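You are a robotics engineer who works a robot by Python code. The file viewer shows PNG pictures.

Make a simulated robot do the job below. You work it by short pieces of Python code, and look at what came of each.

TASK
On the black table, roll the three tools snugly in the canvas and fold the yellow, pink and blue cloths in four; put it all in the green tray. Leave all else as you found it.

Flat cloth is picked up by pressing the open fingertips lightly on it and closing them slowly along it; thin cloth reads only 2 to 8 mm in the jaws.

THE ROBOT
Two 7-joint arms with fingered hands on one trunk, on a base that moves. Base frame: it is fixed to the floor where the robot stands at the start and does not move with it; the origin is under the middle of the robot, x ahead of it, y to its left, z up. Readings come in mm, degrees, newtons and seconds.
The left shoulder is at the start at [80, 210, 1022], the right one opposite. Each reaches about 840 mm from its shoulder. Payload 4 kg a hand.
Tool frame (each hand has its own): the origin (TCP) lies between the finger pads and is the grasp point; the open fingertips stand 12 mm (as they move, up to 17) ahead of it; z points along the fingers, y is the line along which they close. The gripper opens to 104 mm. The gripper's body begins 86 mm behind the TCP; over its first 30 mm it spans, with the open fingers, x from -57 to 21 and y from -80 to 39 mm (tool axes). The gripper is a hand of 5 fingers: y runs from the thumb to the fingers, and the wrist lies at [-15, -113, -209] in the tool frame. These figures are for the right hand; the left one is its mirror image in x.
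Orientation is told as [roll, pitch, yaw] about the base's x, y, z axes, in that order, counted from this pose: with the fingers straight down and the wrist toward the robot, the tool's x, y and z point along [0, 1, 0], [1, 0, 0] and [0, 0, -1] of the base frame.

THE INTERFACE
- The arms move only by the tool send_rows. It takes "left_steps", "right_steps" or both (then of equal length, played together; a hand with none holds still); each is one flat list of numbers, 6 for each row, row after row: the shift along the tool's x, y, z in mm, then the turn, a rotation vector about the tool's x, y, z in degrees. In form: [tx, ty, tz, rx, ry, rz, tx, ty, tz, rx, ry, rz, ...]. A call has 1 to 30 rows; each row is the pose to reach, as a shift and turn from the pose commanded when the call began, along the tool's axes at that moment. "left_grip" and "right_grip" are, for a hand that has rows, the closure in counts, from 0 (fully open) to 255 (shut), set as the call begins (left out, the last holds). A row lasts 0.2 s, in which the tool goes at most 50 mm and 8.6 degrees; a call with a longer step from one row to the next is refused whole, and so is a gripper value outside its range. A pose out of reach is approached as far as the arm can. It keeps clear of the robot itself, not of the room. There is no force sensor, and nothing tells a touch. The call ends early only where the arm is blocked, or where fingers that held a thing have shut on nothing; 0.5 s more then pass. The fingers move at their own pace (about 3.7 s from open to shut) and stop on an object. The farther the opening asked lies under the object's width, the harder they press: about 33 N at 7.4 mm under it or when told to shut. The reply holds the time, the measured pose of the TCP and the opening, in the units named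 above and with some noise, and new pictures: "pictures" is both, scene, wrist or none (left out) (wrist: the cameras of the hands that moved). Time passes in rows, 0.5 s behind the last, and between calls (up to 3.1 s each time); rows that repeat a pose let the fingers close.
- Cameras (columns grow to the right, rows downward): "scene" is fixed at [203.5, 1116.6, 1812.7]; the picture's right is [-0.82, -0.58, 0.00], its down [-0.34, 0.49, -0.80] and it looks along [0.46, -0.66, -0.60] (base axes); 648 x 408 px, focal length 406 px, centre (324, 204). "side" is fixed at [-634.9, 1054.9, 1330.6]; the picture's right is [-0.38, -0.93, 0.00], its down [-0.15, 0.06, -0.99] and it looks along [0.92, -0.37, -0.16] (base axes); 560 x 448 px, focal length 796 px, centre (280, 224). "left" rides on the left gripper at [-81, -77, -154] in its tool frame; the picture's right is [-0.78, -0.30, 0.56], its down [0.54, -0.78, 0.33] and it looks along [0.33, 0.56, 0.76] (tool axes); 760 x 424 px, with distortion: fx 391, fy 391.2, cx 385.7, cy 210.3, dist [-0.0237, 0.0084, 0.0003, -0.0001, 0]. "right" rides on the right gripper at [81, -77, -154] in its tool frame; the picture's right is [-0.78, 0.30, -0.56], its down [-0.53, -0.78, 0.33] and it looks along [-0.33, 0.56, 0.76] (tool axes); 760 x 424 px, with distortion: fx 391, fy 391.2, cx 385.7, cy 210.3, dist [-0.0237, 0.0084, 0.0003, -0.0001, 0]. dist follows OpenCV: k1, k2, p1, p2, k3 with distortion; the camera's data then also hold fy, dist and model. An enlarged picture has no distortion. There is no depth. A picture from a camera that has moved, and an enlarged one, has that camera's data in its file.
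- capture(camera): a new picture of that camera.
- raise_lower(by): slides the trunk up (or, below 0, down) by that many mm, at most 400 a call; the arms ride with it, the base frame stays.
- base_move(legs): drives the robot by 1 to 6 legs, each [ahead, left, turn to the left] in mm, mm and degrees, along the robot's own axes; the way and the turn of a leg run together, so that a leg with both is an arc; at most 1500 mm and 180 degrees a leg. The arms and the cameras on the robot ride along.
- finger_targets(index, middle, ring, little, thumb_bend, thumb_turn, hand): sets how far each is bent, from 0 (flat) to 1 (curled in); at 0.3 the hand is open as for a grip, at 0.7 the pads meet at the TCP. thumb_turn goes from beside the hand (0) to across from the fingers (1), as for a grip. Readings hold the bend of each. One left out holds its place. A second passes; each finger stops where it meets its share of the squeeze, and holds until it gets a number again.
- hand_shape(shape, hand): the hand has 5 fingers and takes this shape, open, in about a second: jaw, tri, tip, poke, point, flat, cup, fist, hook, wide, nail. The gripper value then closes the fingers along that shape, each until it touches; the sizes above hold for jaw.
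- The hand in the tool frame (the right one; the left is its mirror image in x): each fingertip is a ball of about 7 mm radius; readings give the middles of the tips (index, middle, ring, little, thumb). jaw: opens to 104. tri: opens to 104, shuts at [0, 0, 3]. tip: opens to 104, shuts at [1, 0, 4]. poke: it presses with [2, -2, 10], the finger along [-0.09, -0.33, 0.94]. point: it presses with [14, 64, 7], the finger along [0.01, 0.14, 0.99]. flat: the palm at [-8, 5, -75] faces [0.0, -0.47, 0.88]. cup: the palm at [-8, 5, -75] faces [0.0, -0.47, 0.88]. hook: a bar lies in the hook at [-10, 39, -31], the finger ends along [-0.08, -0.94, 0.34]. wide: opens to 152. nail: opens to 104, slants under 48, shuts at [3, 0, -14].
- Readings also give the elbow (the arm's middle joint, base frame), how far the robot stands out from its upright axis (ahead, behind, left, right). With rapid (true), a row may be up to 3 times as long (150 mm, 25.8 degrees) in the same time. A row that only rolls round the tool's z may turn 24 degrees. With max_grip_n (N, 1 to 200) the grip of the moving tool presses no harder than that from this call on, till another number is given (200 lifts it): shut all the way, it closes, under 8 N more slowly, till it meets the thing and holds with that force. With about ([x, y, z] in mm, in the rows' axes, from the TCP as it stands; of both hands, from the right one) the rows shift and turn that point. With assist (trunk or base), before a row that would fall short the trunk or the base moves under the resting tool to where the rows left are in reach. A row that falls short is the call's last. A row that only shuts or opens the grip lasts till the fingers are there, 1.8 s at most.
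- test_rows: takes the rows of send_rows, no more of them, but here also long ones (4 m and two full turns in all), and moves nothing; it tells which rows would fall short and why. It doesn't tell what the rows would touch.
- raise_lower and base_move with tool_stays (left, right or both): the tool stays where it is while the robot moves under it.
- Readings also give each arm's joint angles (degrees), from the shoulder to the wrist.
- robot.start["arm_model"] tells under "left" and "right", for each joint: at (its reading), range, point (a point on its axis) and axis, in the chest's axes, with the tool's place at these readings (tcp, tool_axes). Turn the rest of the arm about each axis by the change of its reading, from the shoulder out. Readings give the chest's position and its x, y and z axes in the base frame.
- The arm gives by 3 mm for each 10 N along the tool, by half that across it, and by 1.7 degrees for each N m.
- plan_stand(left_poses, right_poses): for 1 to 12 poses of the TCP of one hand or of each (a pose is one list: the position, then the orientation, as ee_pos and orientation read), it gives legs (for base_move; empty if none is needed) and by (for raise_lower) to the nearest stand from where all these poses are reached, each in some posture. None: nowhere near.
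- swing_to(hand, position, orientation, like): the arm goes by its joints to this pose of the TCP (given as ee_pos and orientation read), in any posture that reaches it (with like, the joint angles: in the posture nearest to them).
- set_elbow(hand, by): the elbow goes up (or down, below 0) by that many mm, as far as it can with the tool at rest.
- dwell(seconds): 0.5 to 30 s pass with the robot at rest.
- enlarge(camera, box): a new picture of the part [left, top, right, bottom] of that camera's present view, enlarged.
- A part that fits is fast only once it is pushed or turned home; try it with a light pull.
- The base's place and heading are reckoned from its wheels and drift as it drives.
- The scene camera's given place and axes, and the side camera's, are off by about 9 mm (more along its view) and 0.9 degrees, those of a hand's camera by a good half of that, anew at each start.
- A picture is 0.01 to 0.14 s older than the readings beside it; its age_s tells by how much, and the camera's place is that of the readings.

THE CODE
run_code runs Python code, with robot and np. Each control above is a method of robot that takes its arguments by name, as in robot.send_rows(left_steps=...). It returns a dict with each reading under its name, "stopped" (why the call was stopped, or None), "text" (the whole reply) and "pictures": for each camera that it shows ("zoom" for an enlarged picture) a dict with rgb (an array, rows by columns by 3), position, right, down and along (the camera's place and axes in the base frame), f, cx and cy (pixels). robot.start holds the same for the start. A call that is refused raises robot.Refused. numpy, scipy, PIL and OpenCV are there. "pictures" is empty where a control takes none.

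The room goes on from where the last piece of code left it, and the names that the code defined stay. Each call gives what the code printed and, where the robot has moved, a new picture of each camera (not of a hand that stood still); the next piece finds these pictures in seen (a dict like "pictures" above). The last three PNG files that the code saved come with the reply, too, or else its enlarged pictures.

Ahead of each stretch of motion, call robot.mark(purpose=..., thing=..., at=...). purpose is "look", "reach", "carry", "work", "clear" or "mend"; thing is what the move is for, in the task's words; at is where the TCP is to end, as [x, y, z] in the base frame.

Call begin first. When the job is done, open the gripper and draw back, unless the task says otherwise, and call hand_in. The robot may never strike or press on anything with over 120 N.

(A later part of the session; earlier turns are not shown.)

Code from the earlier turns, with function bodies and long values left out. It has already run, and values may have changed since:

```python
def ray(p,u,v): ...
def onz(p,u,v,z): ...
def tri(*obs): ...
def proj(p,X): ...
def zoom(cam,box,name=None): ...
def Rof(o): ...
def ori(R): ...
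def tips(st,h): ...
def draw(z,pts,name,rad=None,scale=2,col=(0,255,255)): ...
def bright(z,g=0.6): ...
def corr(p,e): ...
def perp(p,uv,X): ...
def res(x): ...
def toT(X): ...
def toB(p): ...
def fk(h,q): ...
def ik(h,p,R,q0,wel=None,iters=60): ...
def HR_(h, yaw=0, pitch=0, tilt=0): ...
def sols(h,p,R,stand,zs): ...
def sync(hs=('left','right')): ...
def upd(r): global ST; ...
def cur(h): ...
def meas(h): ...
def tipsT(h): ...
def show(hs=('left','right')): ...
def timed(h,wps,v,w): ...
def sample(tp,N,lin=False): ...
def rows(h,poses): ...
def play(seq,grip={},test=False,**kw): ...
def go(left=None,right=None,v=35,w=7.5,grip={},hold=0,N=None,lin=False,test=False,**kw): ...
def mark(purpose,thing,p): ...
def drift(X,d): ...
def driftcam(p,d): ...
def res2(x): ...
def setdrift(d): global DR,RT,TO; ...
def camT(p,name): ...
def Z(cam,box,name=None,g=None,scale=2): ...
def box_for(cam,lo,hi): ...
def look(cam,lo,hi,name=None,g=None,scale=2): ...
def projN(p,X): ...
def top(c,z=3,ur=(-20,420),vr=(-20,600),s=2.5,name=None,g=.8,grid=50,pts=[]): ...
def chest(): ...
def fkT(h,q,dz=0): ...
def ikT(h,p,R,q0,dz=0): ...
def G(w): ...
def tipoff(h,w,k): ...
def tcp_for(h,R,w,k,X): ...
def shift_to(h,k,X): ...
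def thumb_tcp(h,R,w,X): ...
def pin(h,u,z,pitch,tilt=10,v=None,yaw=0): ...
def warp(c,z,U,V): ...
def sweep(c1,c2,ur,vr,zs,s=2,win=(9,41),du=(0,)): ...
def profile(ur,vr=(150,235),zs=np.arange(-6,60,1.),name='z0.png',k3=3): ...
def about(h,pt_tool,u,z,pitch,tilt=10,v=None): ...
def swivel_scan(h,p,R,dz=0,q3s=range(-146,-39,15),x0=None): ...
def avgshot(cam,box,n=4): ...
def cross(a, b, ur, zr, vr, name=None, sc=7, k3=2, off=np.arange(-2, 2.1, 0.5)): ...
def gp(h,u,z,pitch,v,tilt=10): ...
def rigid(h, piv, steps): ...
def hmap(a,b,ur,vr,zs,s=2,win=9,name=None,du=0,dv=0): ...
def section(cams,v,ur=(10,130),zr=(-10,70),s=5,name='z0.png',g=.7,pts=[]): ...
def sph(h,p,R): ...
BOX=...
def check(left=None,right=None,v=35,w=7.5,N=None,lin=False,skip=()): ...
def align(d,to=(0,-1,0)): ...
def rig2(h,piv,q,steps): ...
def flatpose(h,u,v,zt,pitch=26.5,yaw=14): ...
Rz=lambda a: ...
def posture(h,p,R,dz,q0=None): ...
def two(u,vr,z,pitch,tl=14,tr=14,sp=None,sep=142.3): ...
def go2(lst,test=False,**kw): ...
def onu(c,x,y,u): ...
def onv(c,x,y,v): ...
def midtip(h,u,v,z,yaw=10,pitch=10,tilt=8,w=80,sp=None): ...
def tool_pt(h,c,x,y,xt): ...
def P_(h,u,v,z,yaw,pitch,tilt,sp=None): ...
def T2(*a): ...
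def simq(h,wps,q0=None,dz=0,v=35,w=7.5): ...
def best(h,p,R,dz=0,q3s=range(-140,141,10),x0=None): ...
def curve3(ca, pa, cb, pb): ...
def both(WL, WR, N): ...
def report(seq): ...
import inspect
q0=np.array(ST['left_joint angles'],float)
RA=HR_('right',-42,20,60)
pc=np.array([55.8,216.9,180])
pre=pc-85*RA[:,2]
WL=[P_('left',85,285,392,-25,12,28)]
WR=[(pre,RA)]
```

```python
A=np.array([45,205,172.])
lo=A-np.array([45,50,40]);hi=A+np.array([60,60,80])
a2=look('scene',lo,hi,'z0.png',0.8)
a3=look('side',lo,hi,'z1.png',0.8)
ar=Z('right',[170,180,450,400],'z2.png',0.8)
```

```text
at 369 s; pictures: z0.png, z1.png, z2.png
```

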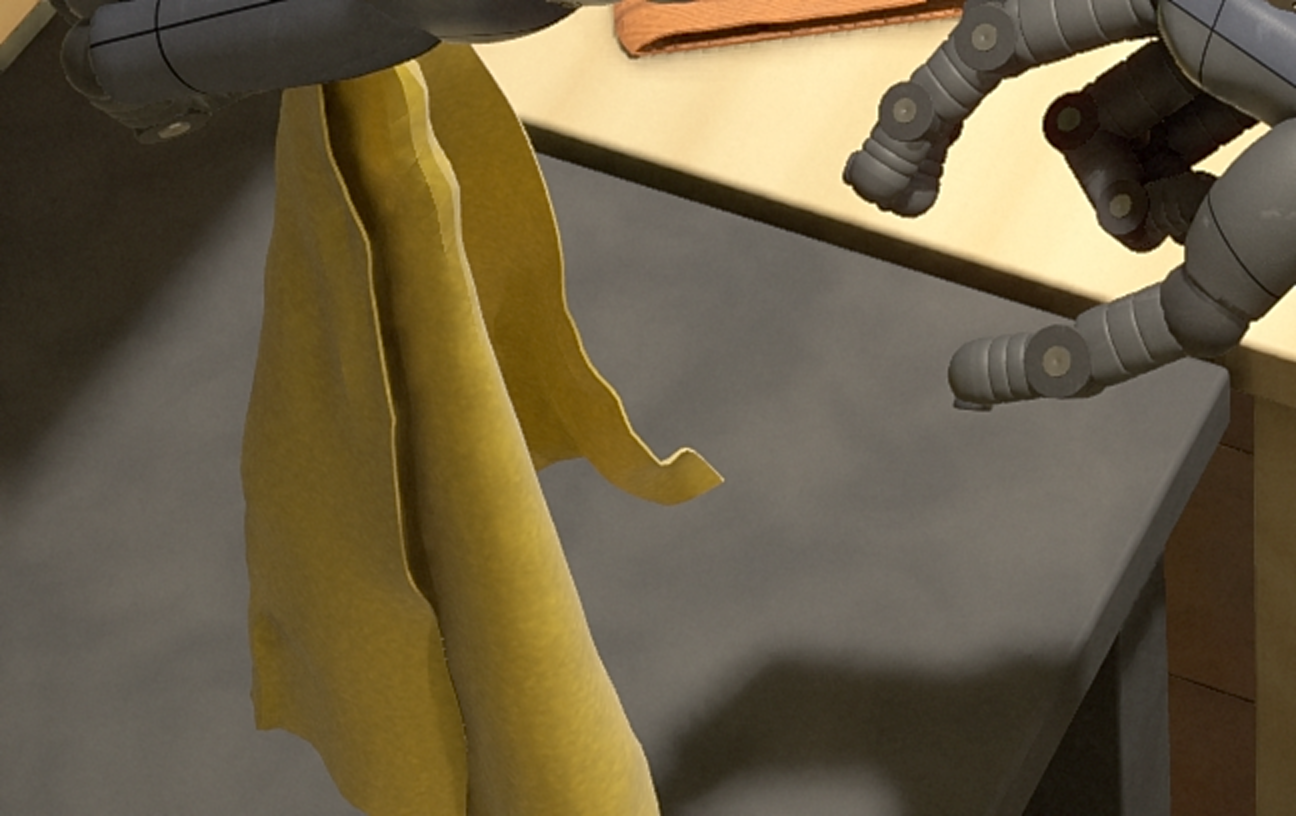

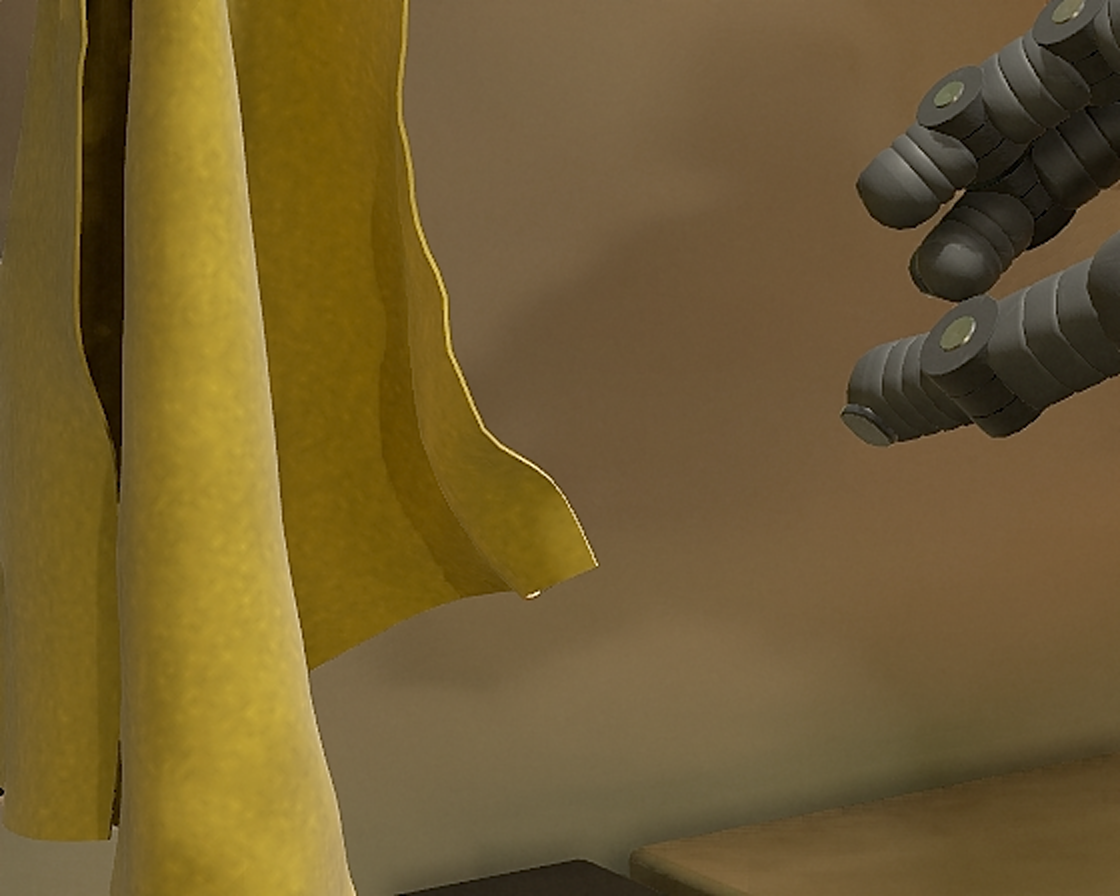

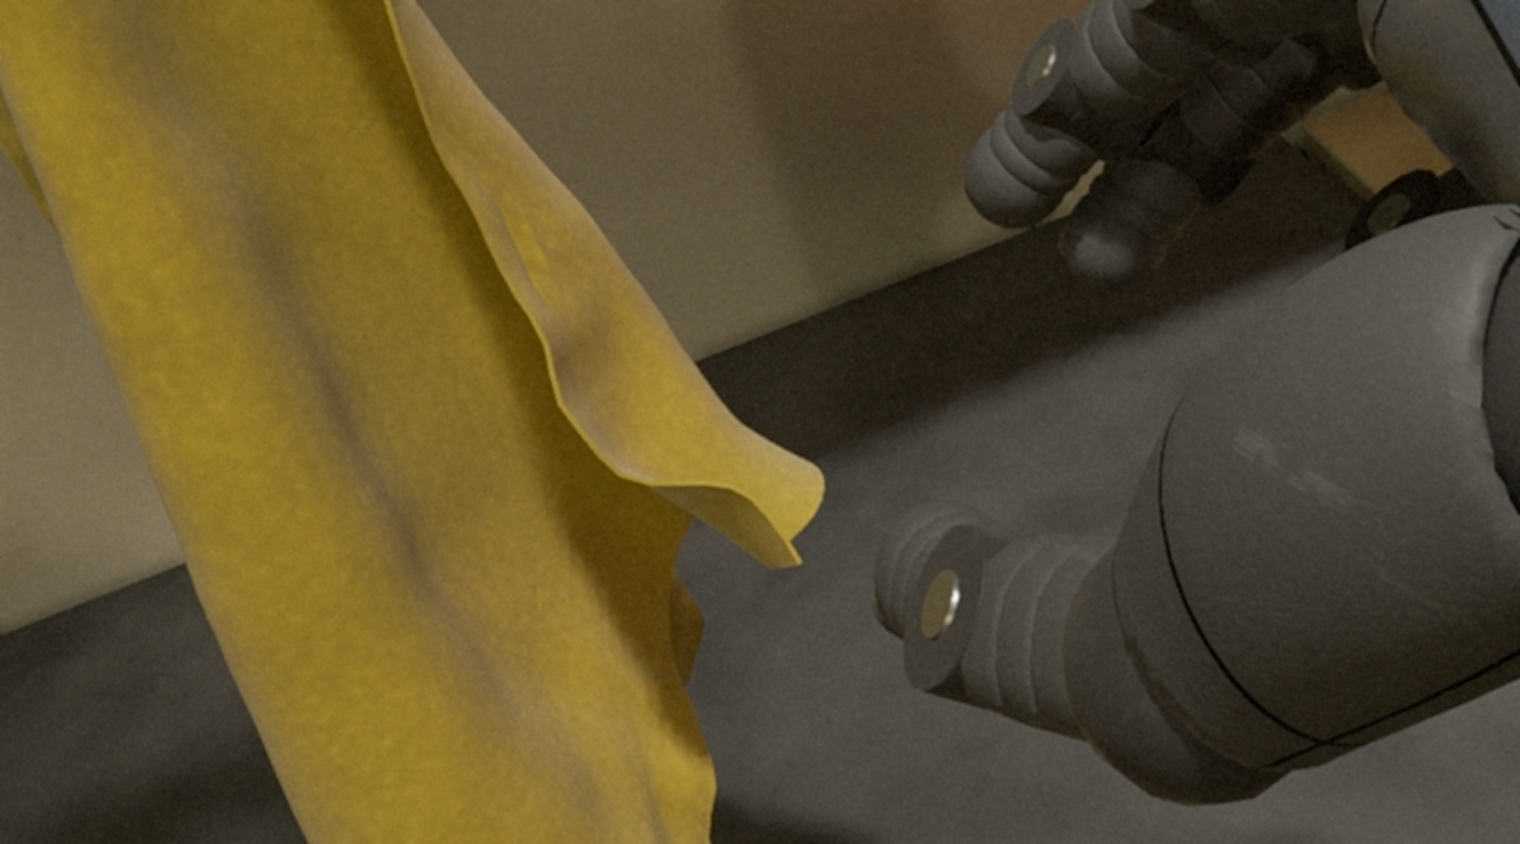

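```python
A,e=T2((a2,723,481),(a3,598,566),(ar,801,563));print('A',A,e)
up_r=[(430,125),(480,230),(520,305),(548,350),(557,400),(600,460),(640,483),(700,486),(735,491),(770,520),(801,563)]
up_3=[(405,0),(400,120),(415,225),(445,290),(449,350),(485,430),(500,447),(540,470),(560,490),(580,525),(598,566)]
U=np.array(curve3(ar,up_r,a3,up_3))
lo_2=[(723,481),(695,497),(668,505),(640,498),(610,482),(582,458),(540,468)]
lo_3=[(598,566),(560,582),(530,598),(540,592),(515,592),(445,603),(380,632),(310,668)]
print(T2((a2,668,505),(a3,530,598),(ar,778,568)),T2((a2,668,505),(a3,530,598)))
print(T2((ar,824,490),(a3,530,596)),T2((ar,824,490),(a3,515,592)))
p,R=meas('right')
for x in U: print(x,((x[:3]-p)@R).round(1))
print('thumb',T2((a2,975,372),(a3,878,388),(ar,925,570)),tipsT('right')[4].round(1))
print('index',T2((a2,878,178),(a3,897,190),(ar,1012,182)),tipsT('right')[0].round(1))
```

```text
A [ 38.7 211.9 171.7] [0.1, 0.9, 0.9]
(array([ 50.7, 217.7, 164. ]), [0.1, 0.2, 0.2]) (array([ 50.8, 217.5, 163.8]), [0.1, 0.1])
(array([ 69.9, 207.2, 159.7]), [1.4, 1.4]) (array([ 72.3, 207.9, 159.1]), [0.3, 0.3])
[ 57.7 236.1 256.6   0.2] [72.9 13.2 60.1]
[ 56.2 236.4 238.9   0. ] [58.5  5.9 67.5]
[ 52.5 235.4 226.6   0.1] [47.5 -0.3 70.1]
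[ 48.9 233.9 219.8   0.1] [40.7 -4.2 70. ]
[ 45.6 235.3 213.2   0. ] [35.8 -9.7 71.5]
[ 42.5 233.1 202.7   0.1] [ 25.6 -14.1  73.1]
[ 42.8 229.5 195.7   0. ] [ 17.9 -14.   74.7]
[ 44.7 222.1 189.8   0.1] [  9.1 -10.1  74.9]
[ 44.5 217.6 186.4   0. ] [ 3.8 -8.5 73.9]
[ 42.  214.2 180.6   0.1] [ -3.2 -10.1  73.1]
[ 38.4 212.1 172.9   0. ] [-11.1 -14.   73.1]
thumb (array([-17.8, 190.5, 210. ]), [1.1, 0.6, 0.5]) [-18.5 188.7 211. ]
index (array([ 19.2, 162.7, 233.3]), [0.1, 0.3, 0.3]) [ 19.3 161.6 235. ]
at 369 s; pictures: none, as the robot has not moved
```

```python
RA=HR_('right',-48,20,60)
pc=np.array([53,221,177.]);tc=pc-3.5*RA[:,2]-np.array([1.5,-0.7,1.0])
WR=[(tc-40*RA[:,2]-2*RA[:,1],RA),(tc,RA,15)]
mark('reach','second corner of the yellow cloth',tc)
go(right=WR,v=20,grip={'right':G(30)})
show(['right'])
ar=Z('right',[230,150,510,370],'z2.png',0.8)
a2=look('scene',lo,hi,'z0.png',0.8)
a3=look('side',lo,hi,'z1.png',0.8)
```

```text
right t 371.2 pos [ 50.7 219.7 177.5] err [ 1.8 -0.4 -0.1] rot err [ 0.1 -0.1  0.3] open 31.8 elbow [-421.   69.  358.] q [ 31. -33. -50.  79.  35.  37.   4.]
at 372 s; pictures: scene, right, side, z2.png, z0.png, z1.png
```

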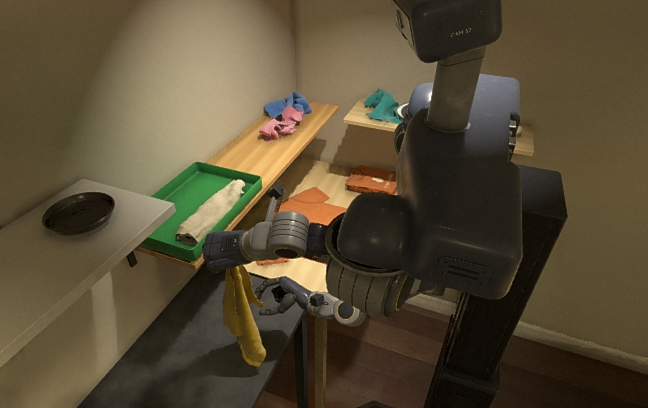

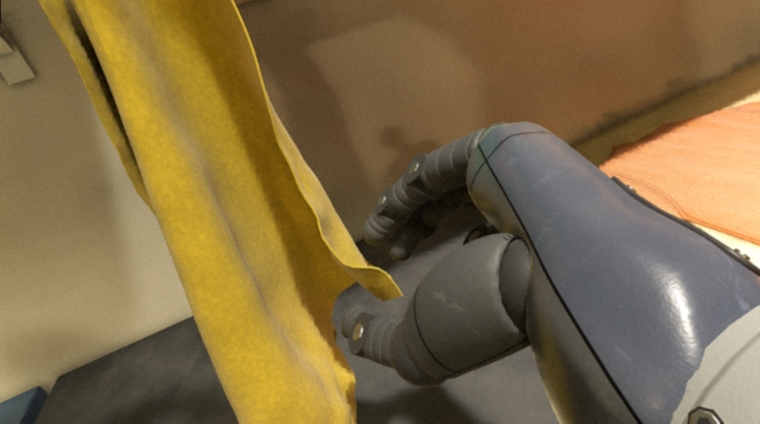

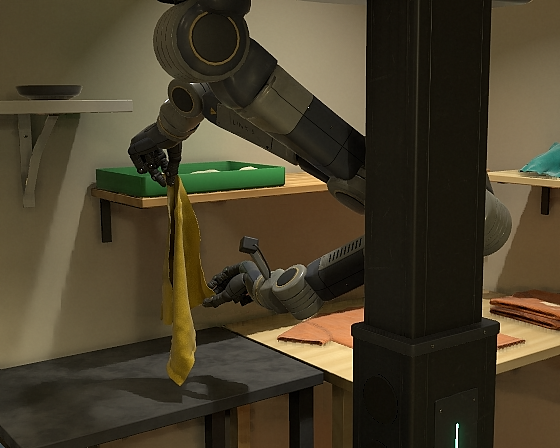

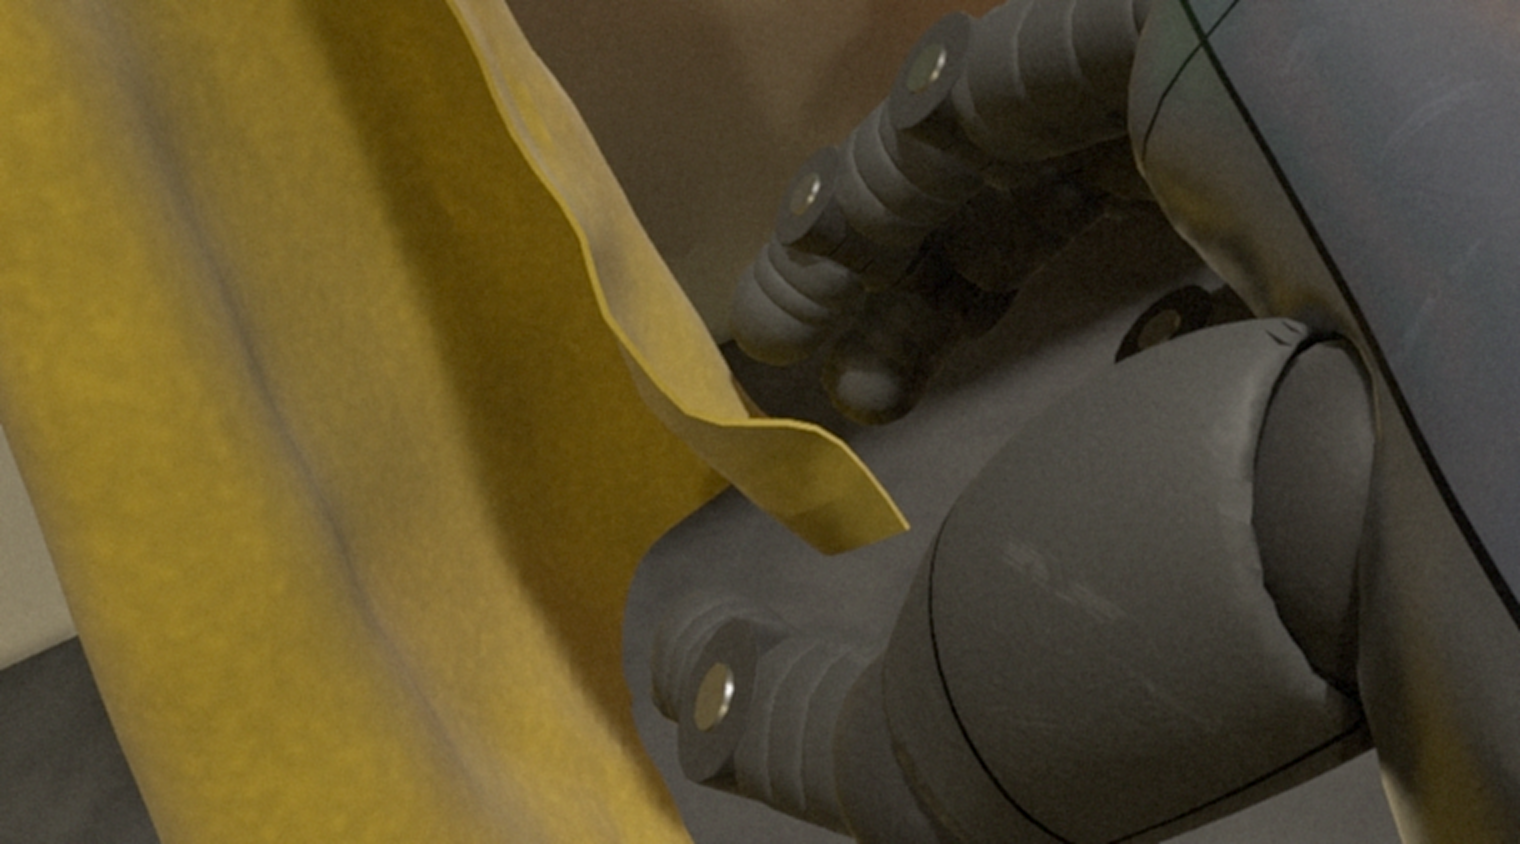

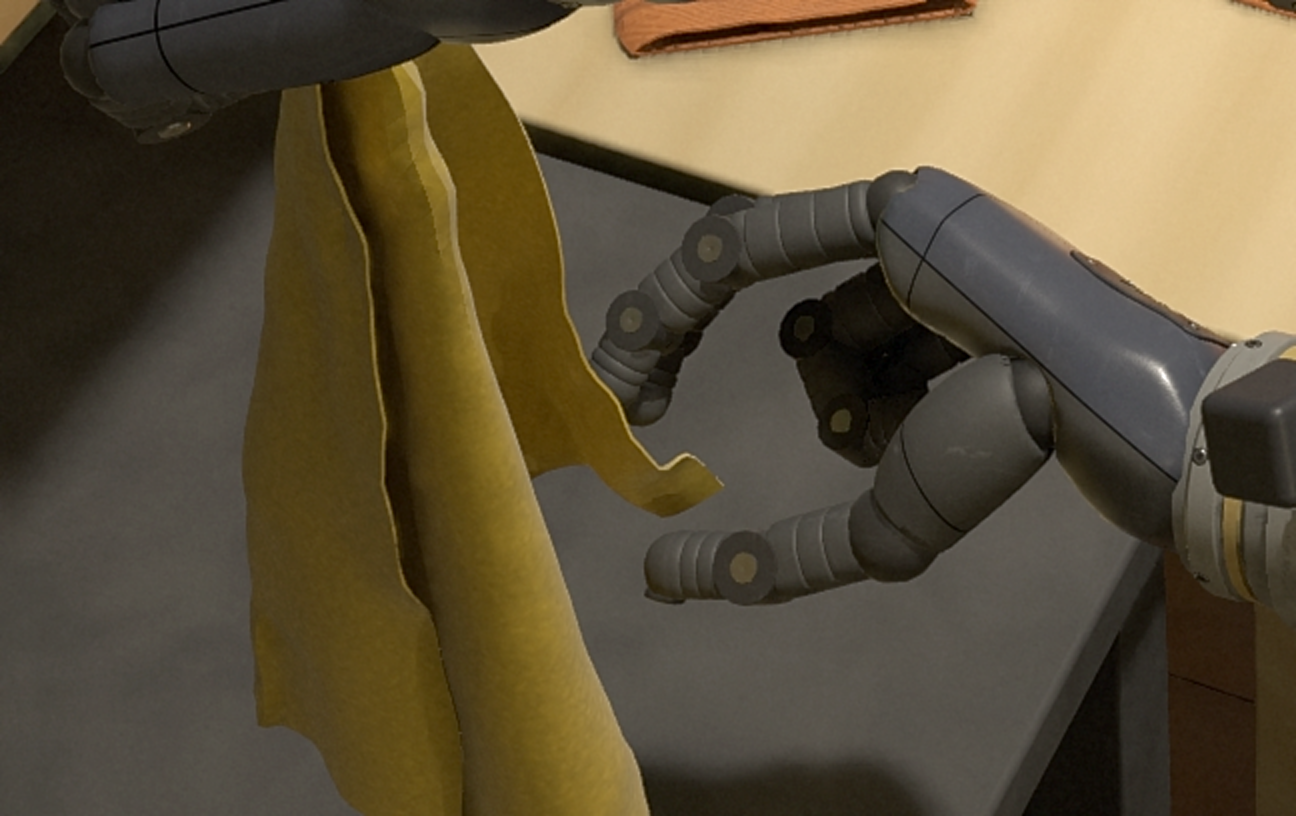

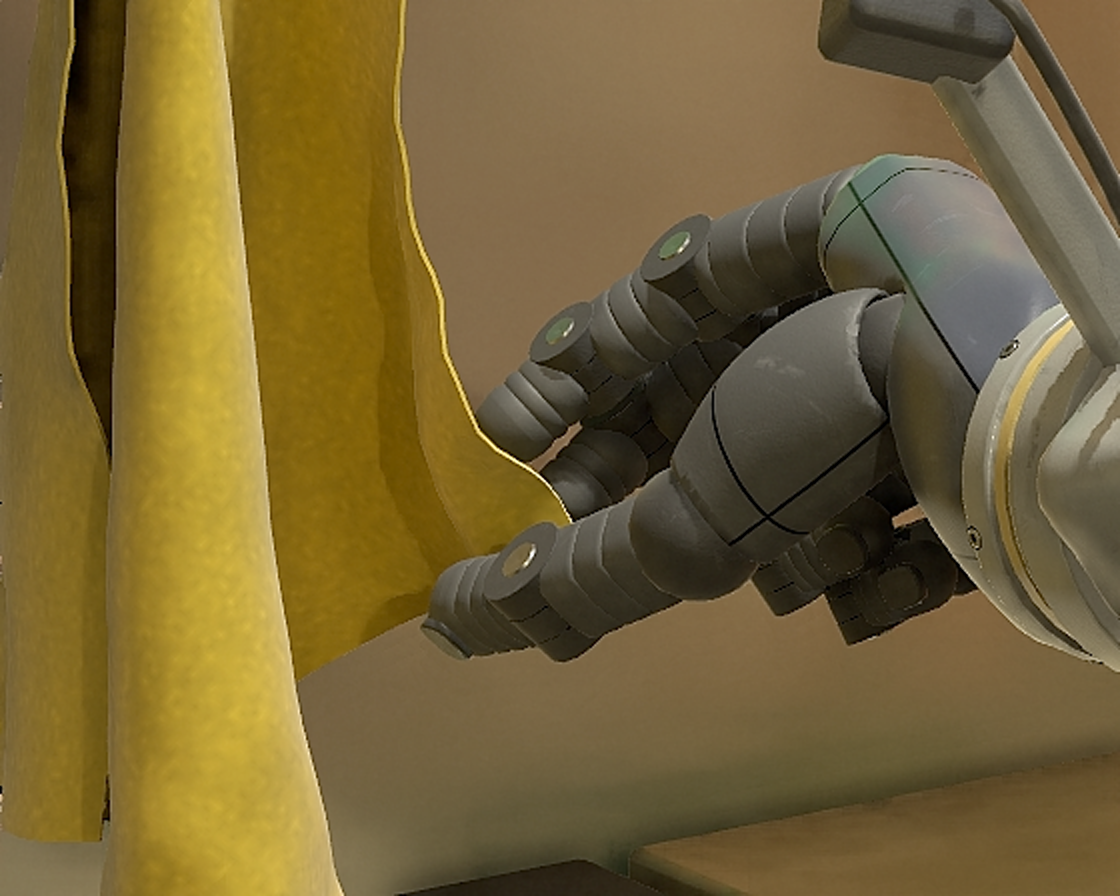

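```python
p,R=cur('right')
go(right=[(p+1.0*R[:,2],R)],N=7,grip={'right':255},max_grip_n=20)
show(['right'])
ar=Z('right',[230,150,510,370],'z2.png',0.8)
a2=look('scene',lo,hi,'z0.png',0.8)
print(np.linalg.norm(meas('left')[0]-meas('right')[0]))
```

```text
right t 374.6 pos [ 51.  220.1 177.9] err [ 1.4 -0.5  0.7] rot err [ 0.1 -0.1  0.3] open 0.0 elbow [-420.   70.  358.] q [ 31. -33. -50.  79.  35.  37.   4.]
226.70074988848194
at 375 s; pictures: scene, right, side, z2.png, z0.png
```

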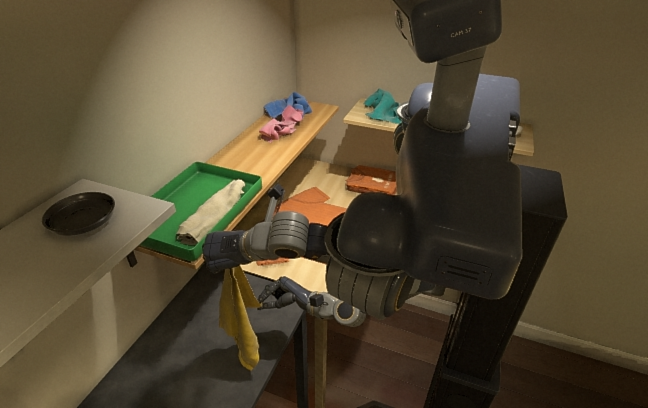

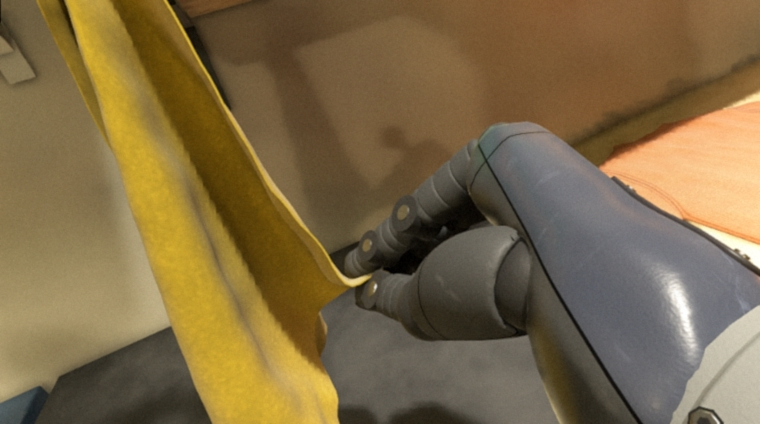

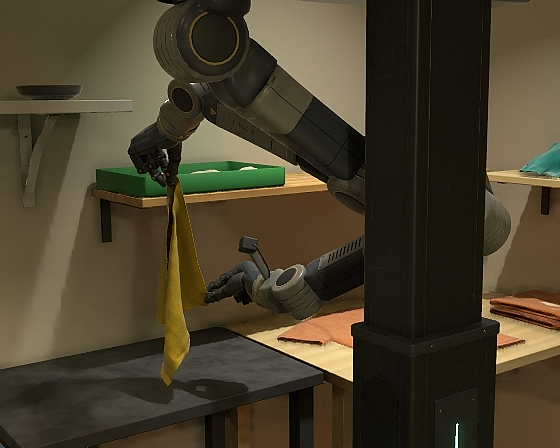

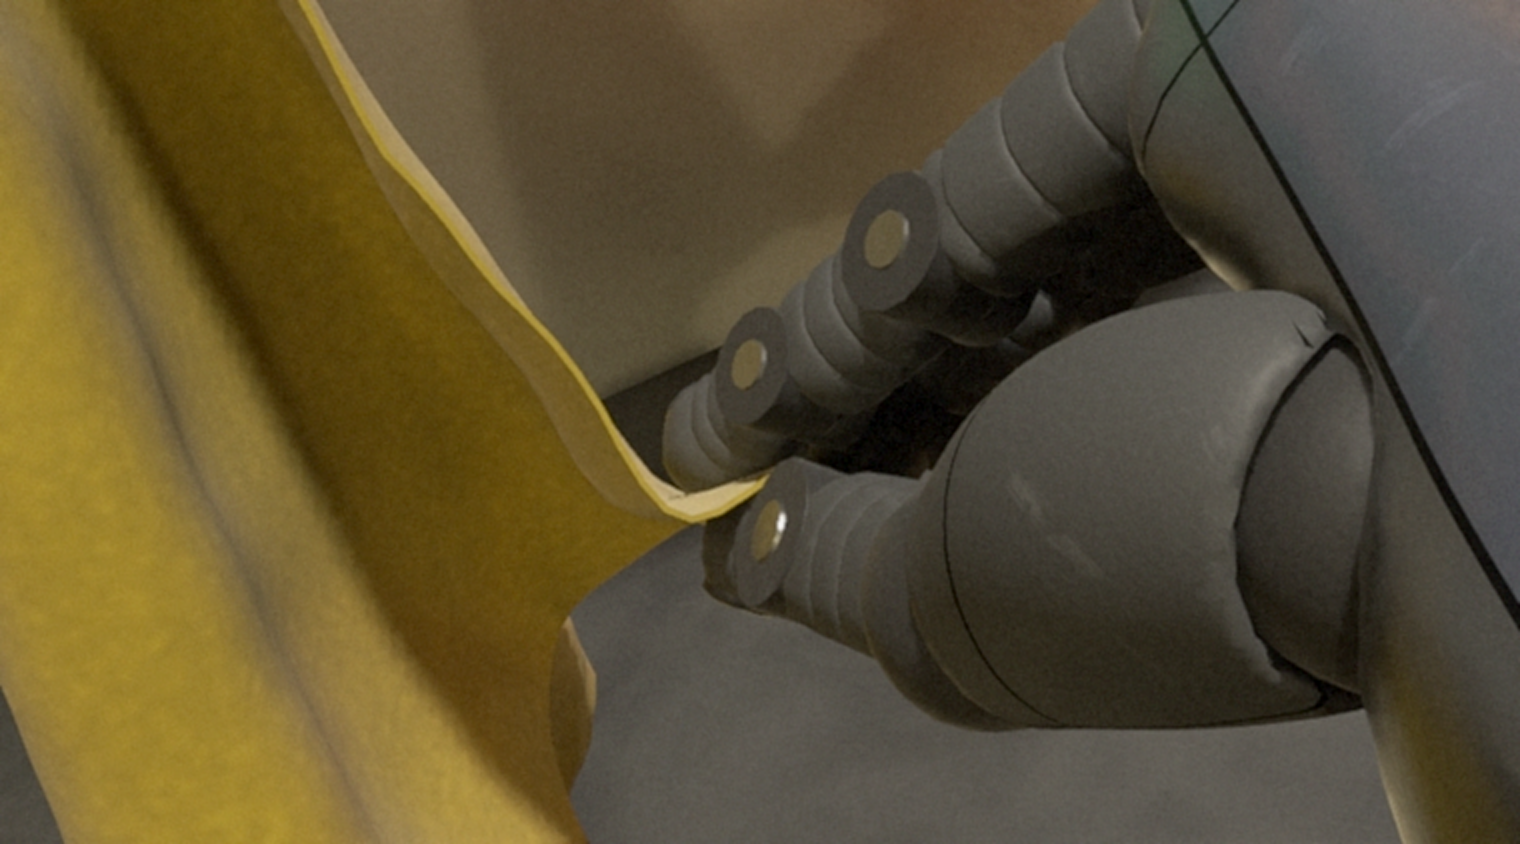

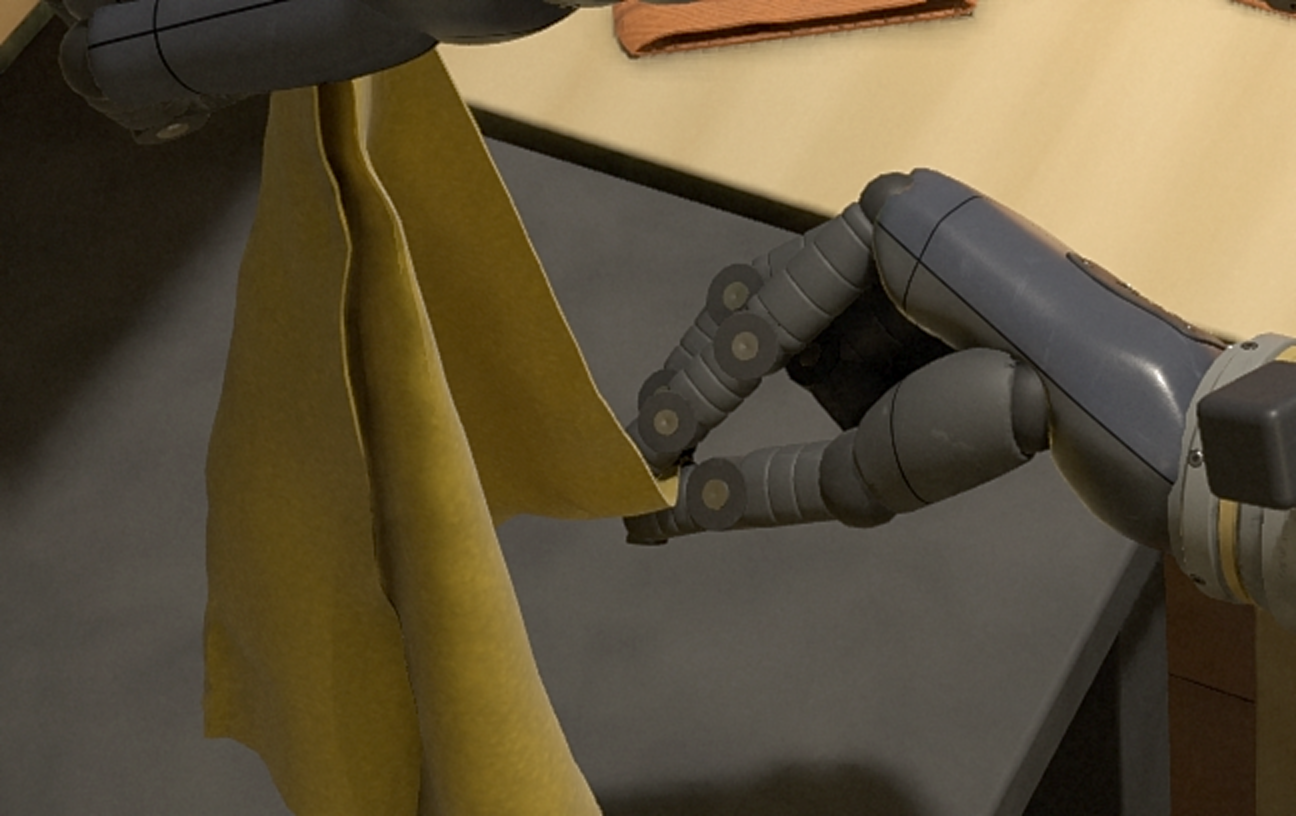

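```python
print(BOX)
WL=[P_('left',45,335,350,-12,12,24),P_('left',-15,342,285,0,10,20)]
WR=[P_('right',25,165,225,-25,15,42),P_('right',-15,118,285,0,10,20)]
seq=both(WL,WR,16);report(seq)
print([round(np.linalg.norm(a[0]-b[0])) for a,b in zip(seq['left'],seq['right'])])
play(seq,test=True)
for h,w in(('left',WL),('right',WR)):
    for x in best(h,*w[-1][:2],q3s=range(-120,121,20)): print(h,x)
```

```text
{'shelf': ((159, -665, 330), (400, 295, 349)), 'tray': ((159, -29, 349), (380, 292, 388)), 'wall': ((400, -900, -800), (500, 900, 1500)), 'upper': ((163, 308, 510), (400, 900, 528)), 'table': ((0, -600, -26), (400, 590, -1)), 'cab': ((0, 590, -800), (400, 1000, 60)), 'shelf2': ((-500, -770, 330), (102, -558, 349))}
rows 16 span 210 224 {}
[222, 218, 216, 215, 214, 213, 212, 211, 210, 210, 211, 212, 214, 217, 220, 224]
every row is in reach
left fingertips at the last pose, as now bent (base frame): [[623.0, 727.0, 1086.0], [624.0, 742.0, 1078.0], [600.0, 777.0, 1138.0], [596.0, 789.0, 1137.0], [617.0, 734.0, 1081.0]]
right fingertips at the last pose, as now bent (base frame): [[677.0, 528.0, 1086.0], [684.0, 511.0, 1078.0], [675.0, 470.0, 1137.0], [677.0, 457.0, 1137.0], [672.0, 517.0, 1081.0]]
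left ([41, -36, -20, 137, 26, -68, -26], 10, [-415, 291, 370])
left ([8, -32, 0, 137, 26, -60, -7], 10, [-443, 386, 360])
right ([65, -60, -40, 136, 14, -63, -47], 6, [-389, 227, 464])
right ([11, -35, -20, 136, 5, -55, 5], 10, [-447, 19, 366])
right ([-21, -31, 0, 136, -1, -54, 27], 10, [-425, -72, 357])
right ([-53, -35, 20, 136, -6, -56, 48], 10, [-379, -154, 366])
at 375 s; pictures: scene, side
```

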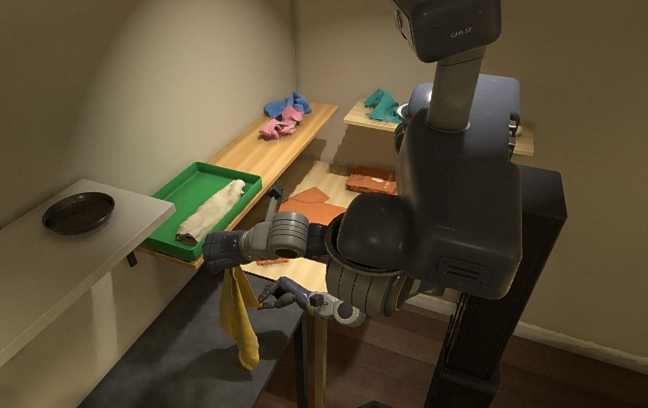

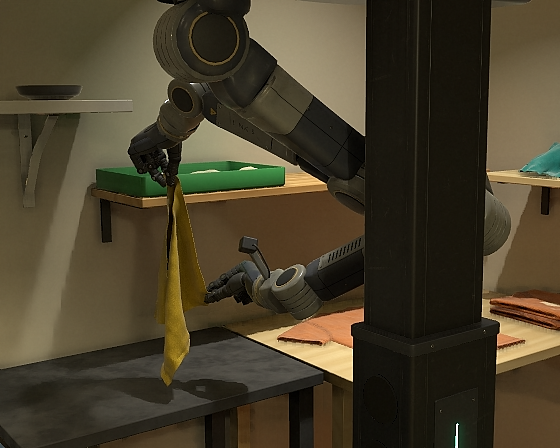

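```python
WL=[P_('left',50,332,378,-12,12,24),P_('left',-12,343,288,0,10,20)]
WR=[P_('right',35,160,255,-25,15,42),P_('right',-12,117,288,0,10,20)]
seq=both(WL,WR,16);report(seq)
mark('carry','yellow cloth',(-12,230,288))
play(seq)
show()
```

```text
rows 16 span 209 226 {}
left t 380.1 pos [-12.4 342.5 288.8] err [-0.4 -0.5  0.8] rot err [-0.   0.1  0.2] open 0.0 elbow [-344.  198.  408.] q [ 73. -46. -36. 137.  22. -79. -46.]
right t 380.1 pos [ -6.9 118.4 287.3] err [ 5.1  1.4 -0.7] rot err [ 1.4 -1.1 -1.7] open 0.0 elbow [-198. -264.  461.] q [-106.  -59.   40.  136.  163.   64.  -78.]
at 380 s; pictures: scene, right, left, side
```

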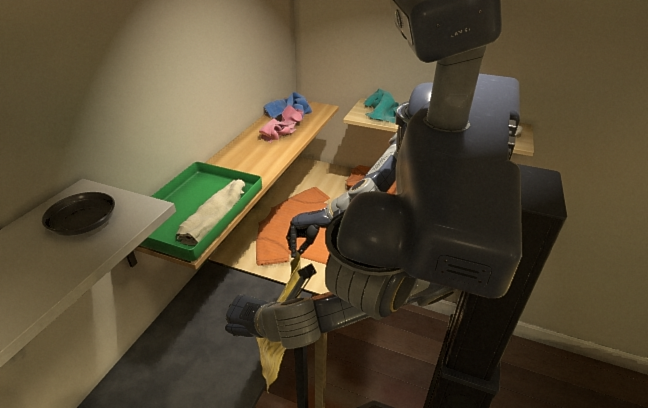

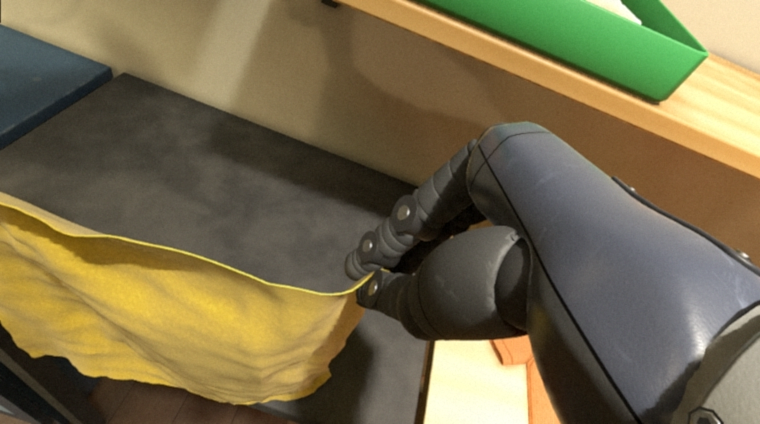

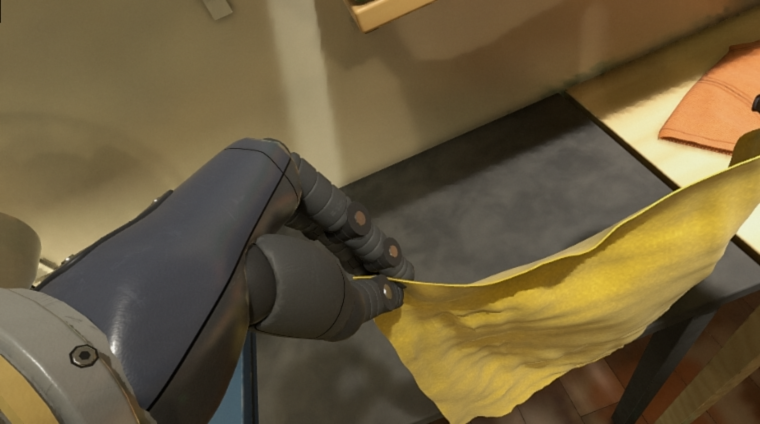

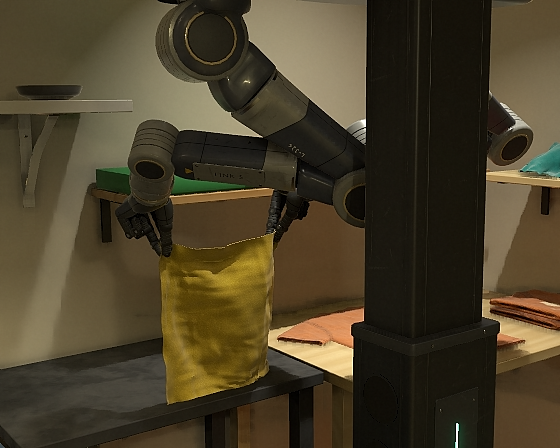

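```python
lo=(-60,80,0);hi=(40,380,310)
a3=look('side',lo,hi,'z1.png',0.8)
ar=Z('right',[0,150,460,424],'z2.png',0.8)
al=Z('left',[300,150,760,424],'z0.png',0.8)
```

```text
at 381 s; pictures: z1.png, z2.png, z0.png
```

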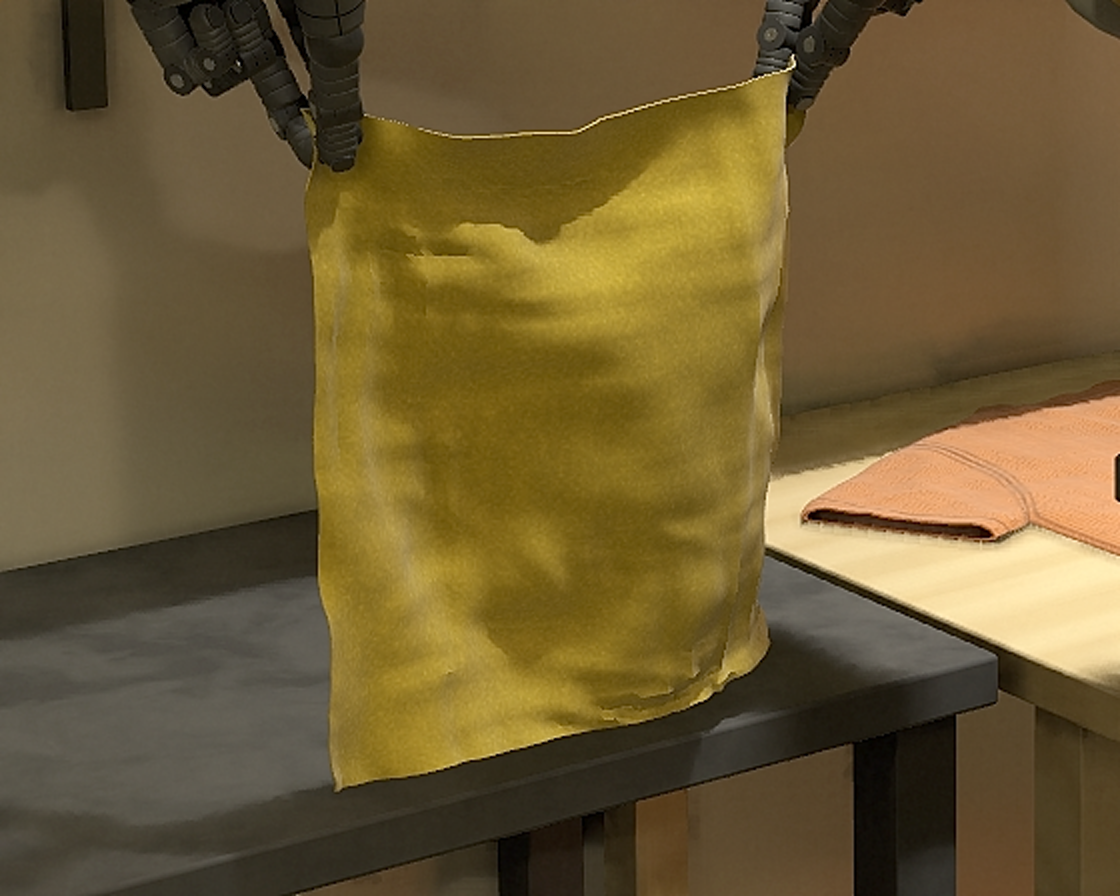

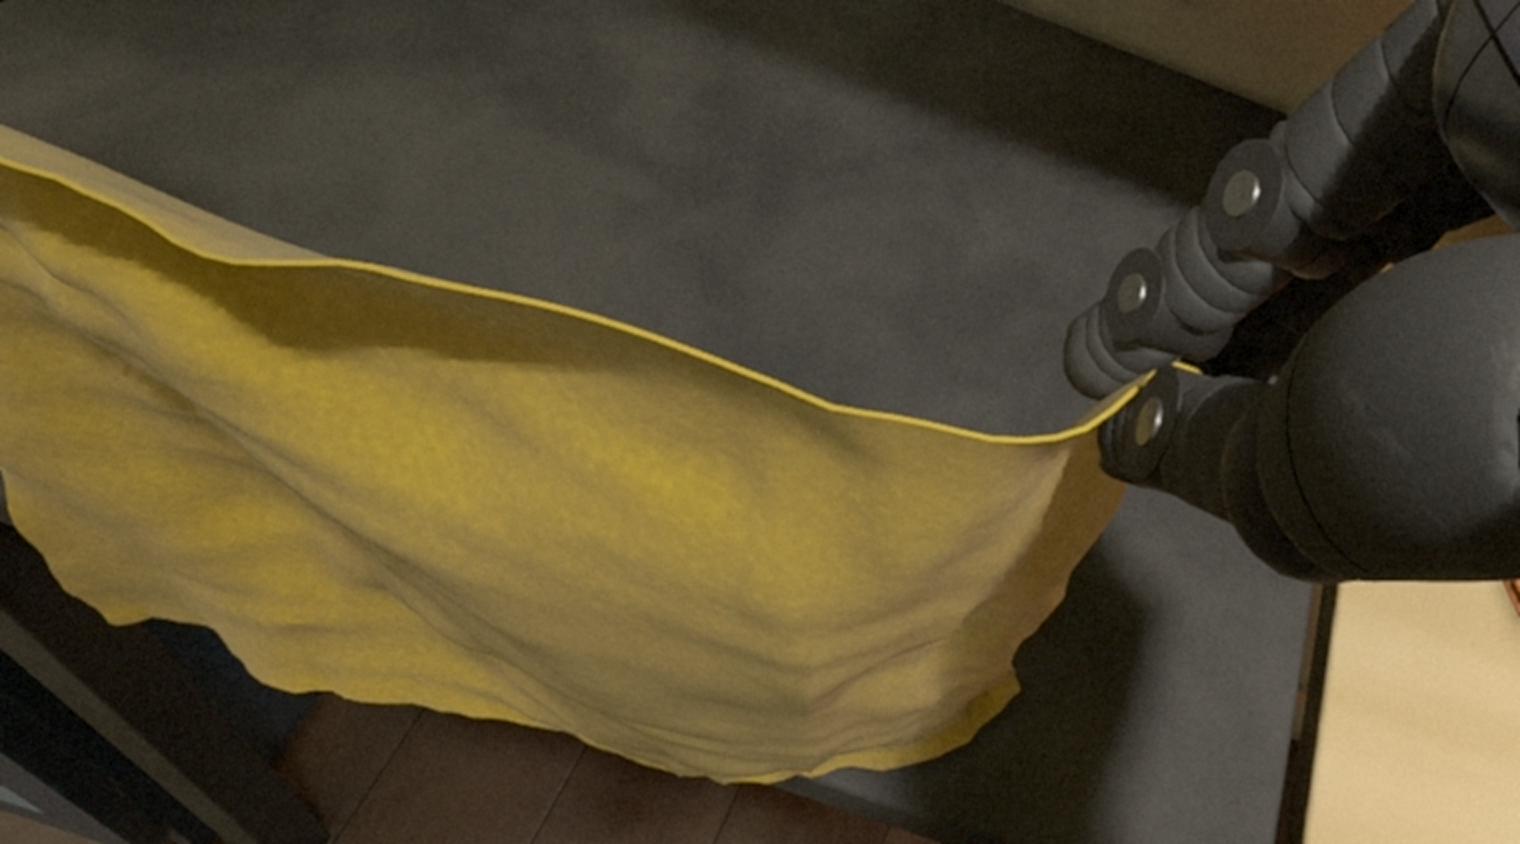

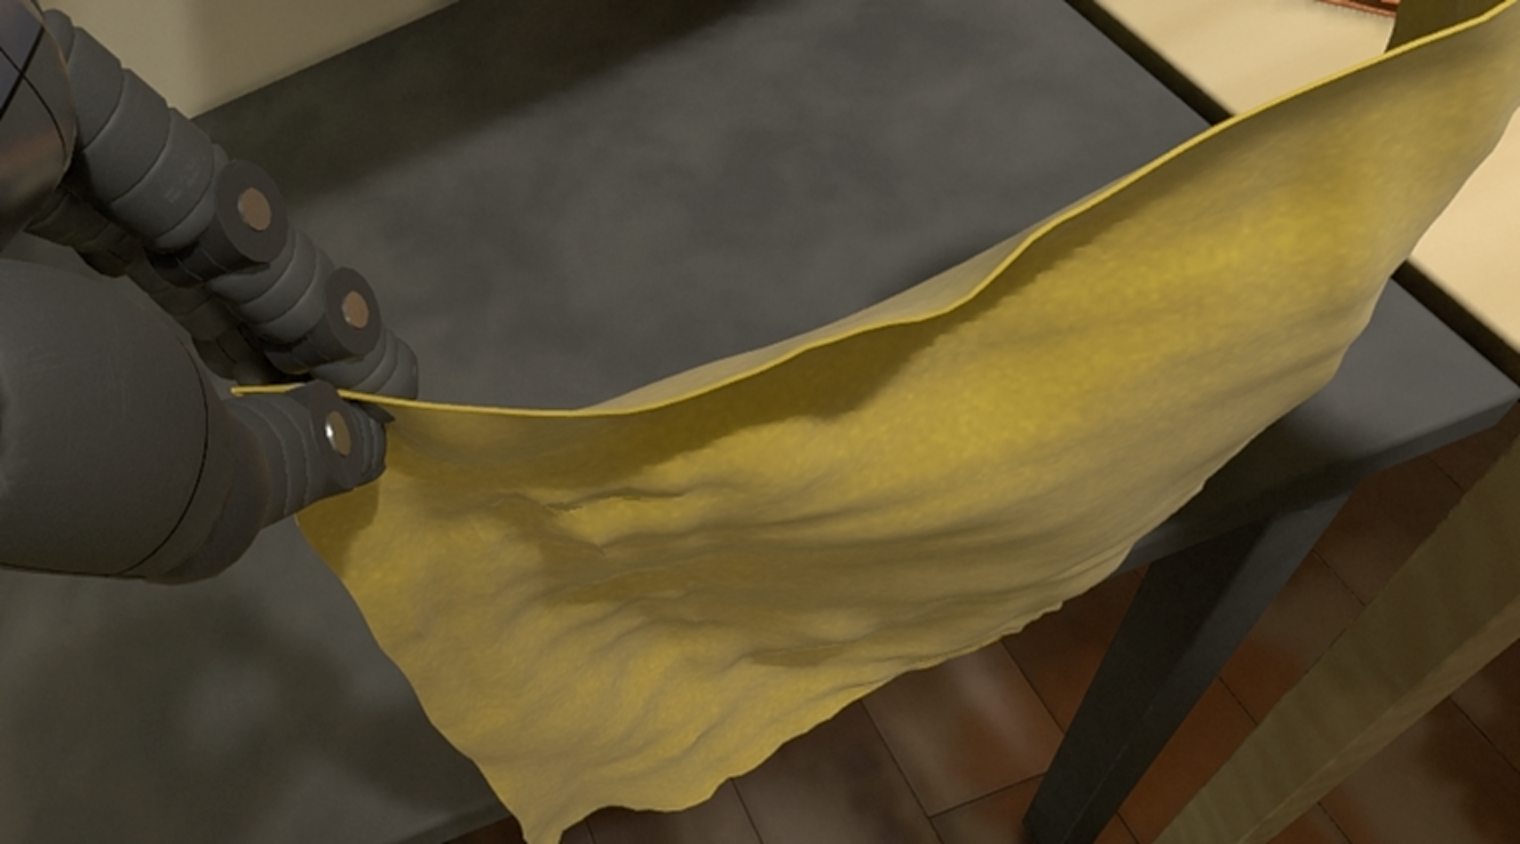

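```python
print('C',T2((a3,338,790),(ar,115,624)),T2((a3,338,790),(ar,115,624),(al,540,852)))
print('D',T2((a3,768,645),(ar,1020,690)),T2((a3,760,605),(ar,1020,690)),T2((a3,760,605),(ar,1012,662)))
print('B',T2((a3,306,110),(al,233,389)))
for x in curve3(ar,[(115,624),(210,628),(270,687),(420,710),(570,735),(725,783),(880,770),(970,740),(1020,690)],a3,[(338,790),(440,770),(560,735),(680,712),(740,675),(768,650),(768,630),(760,605)]): print(x)
print()
for x in curve3(ar,[(0,160),(230,262),(370,265),(600,320),(830,405),(1000,438),(1090,428),(1140,385)],a3,[(365,115),(450,135),(575,131),(600,118),(680,97),(750,80),(793,66),(792,55)]): print(x)
print(tipsT('left').round(1));print(tipsT('right').round(1))
```

```text
C (array([-28.8, 357.4,  28.6]), [2.2, 2.2]) (array([-27.3, 358.3,  28.3]), [3.6, 1.1, 2.8])
D (array([ 42.1, 102.8,  14.8]), [2.7, 2.7]) (array([ 36.6, 106.9,  35.5]), [0.6, 0.6]) (array([ 41.3, 108.9,  35.5]), [3.9, 3.9])
B (array([-12. , 354. , 298.5]), [1.8, 1.8])
[-28.8, 357.4, 28.6, 2.2]
[-19.0, 340.5, 22.0, 0.3]
[-29.1, 313.6, 25.0, 0.0]
[-21.7, 274.5, 22.5, 0.3]
[-15.0, 232.2, 20.1, 0.1]
[-12.8, 183.9, 16.6, 0.1]
[4.2, 140.4, 19.2, 0.1]
[17.5, 116.6, 31.7, 0.0]
[37.2, 106.2, 32.9, 0.0]

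[-35.0, 277.0, 283.2, 0.1]
[-36.5, 245.2, 280.9, 0.0]
[-31.6, 228.6, 284.0, 0.1]
[-29.1, 197.0, 286.9, 0.0]
[-31.7, 162.5, 291.1, 0.0]
[-29.1, 139.4, 293.8, 0.1]
[-22.1, 128.2, 293.3, 0.4]
[-10.7, 122.6, 290.7, 0.0]
[[-14.4 334.6 288.7]
 [ -9.8 349.2 281.9]
 [-25.3 389.3 340.5]
 [-26.6 400.8 340. ]
 [-18.5 342.7 284.1]]
[[ -5.2 129.  288.1]
 [ -2.7 110.2 280. ]
 [-23.3  71.8 337.6]
 [-23.7  58.9 337.5]
 [-12.2 119.2 281.8]]
at 381 s; pictures: none, as the robot has not moved
```

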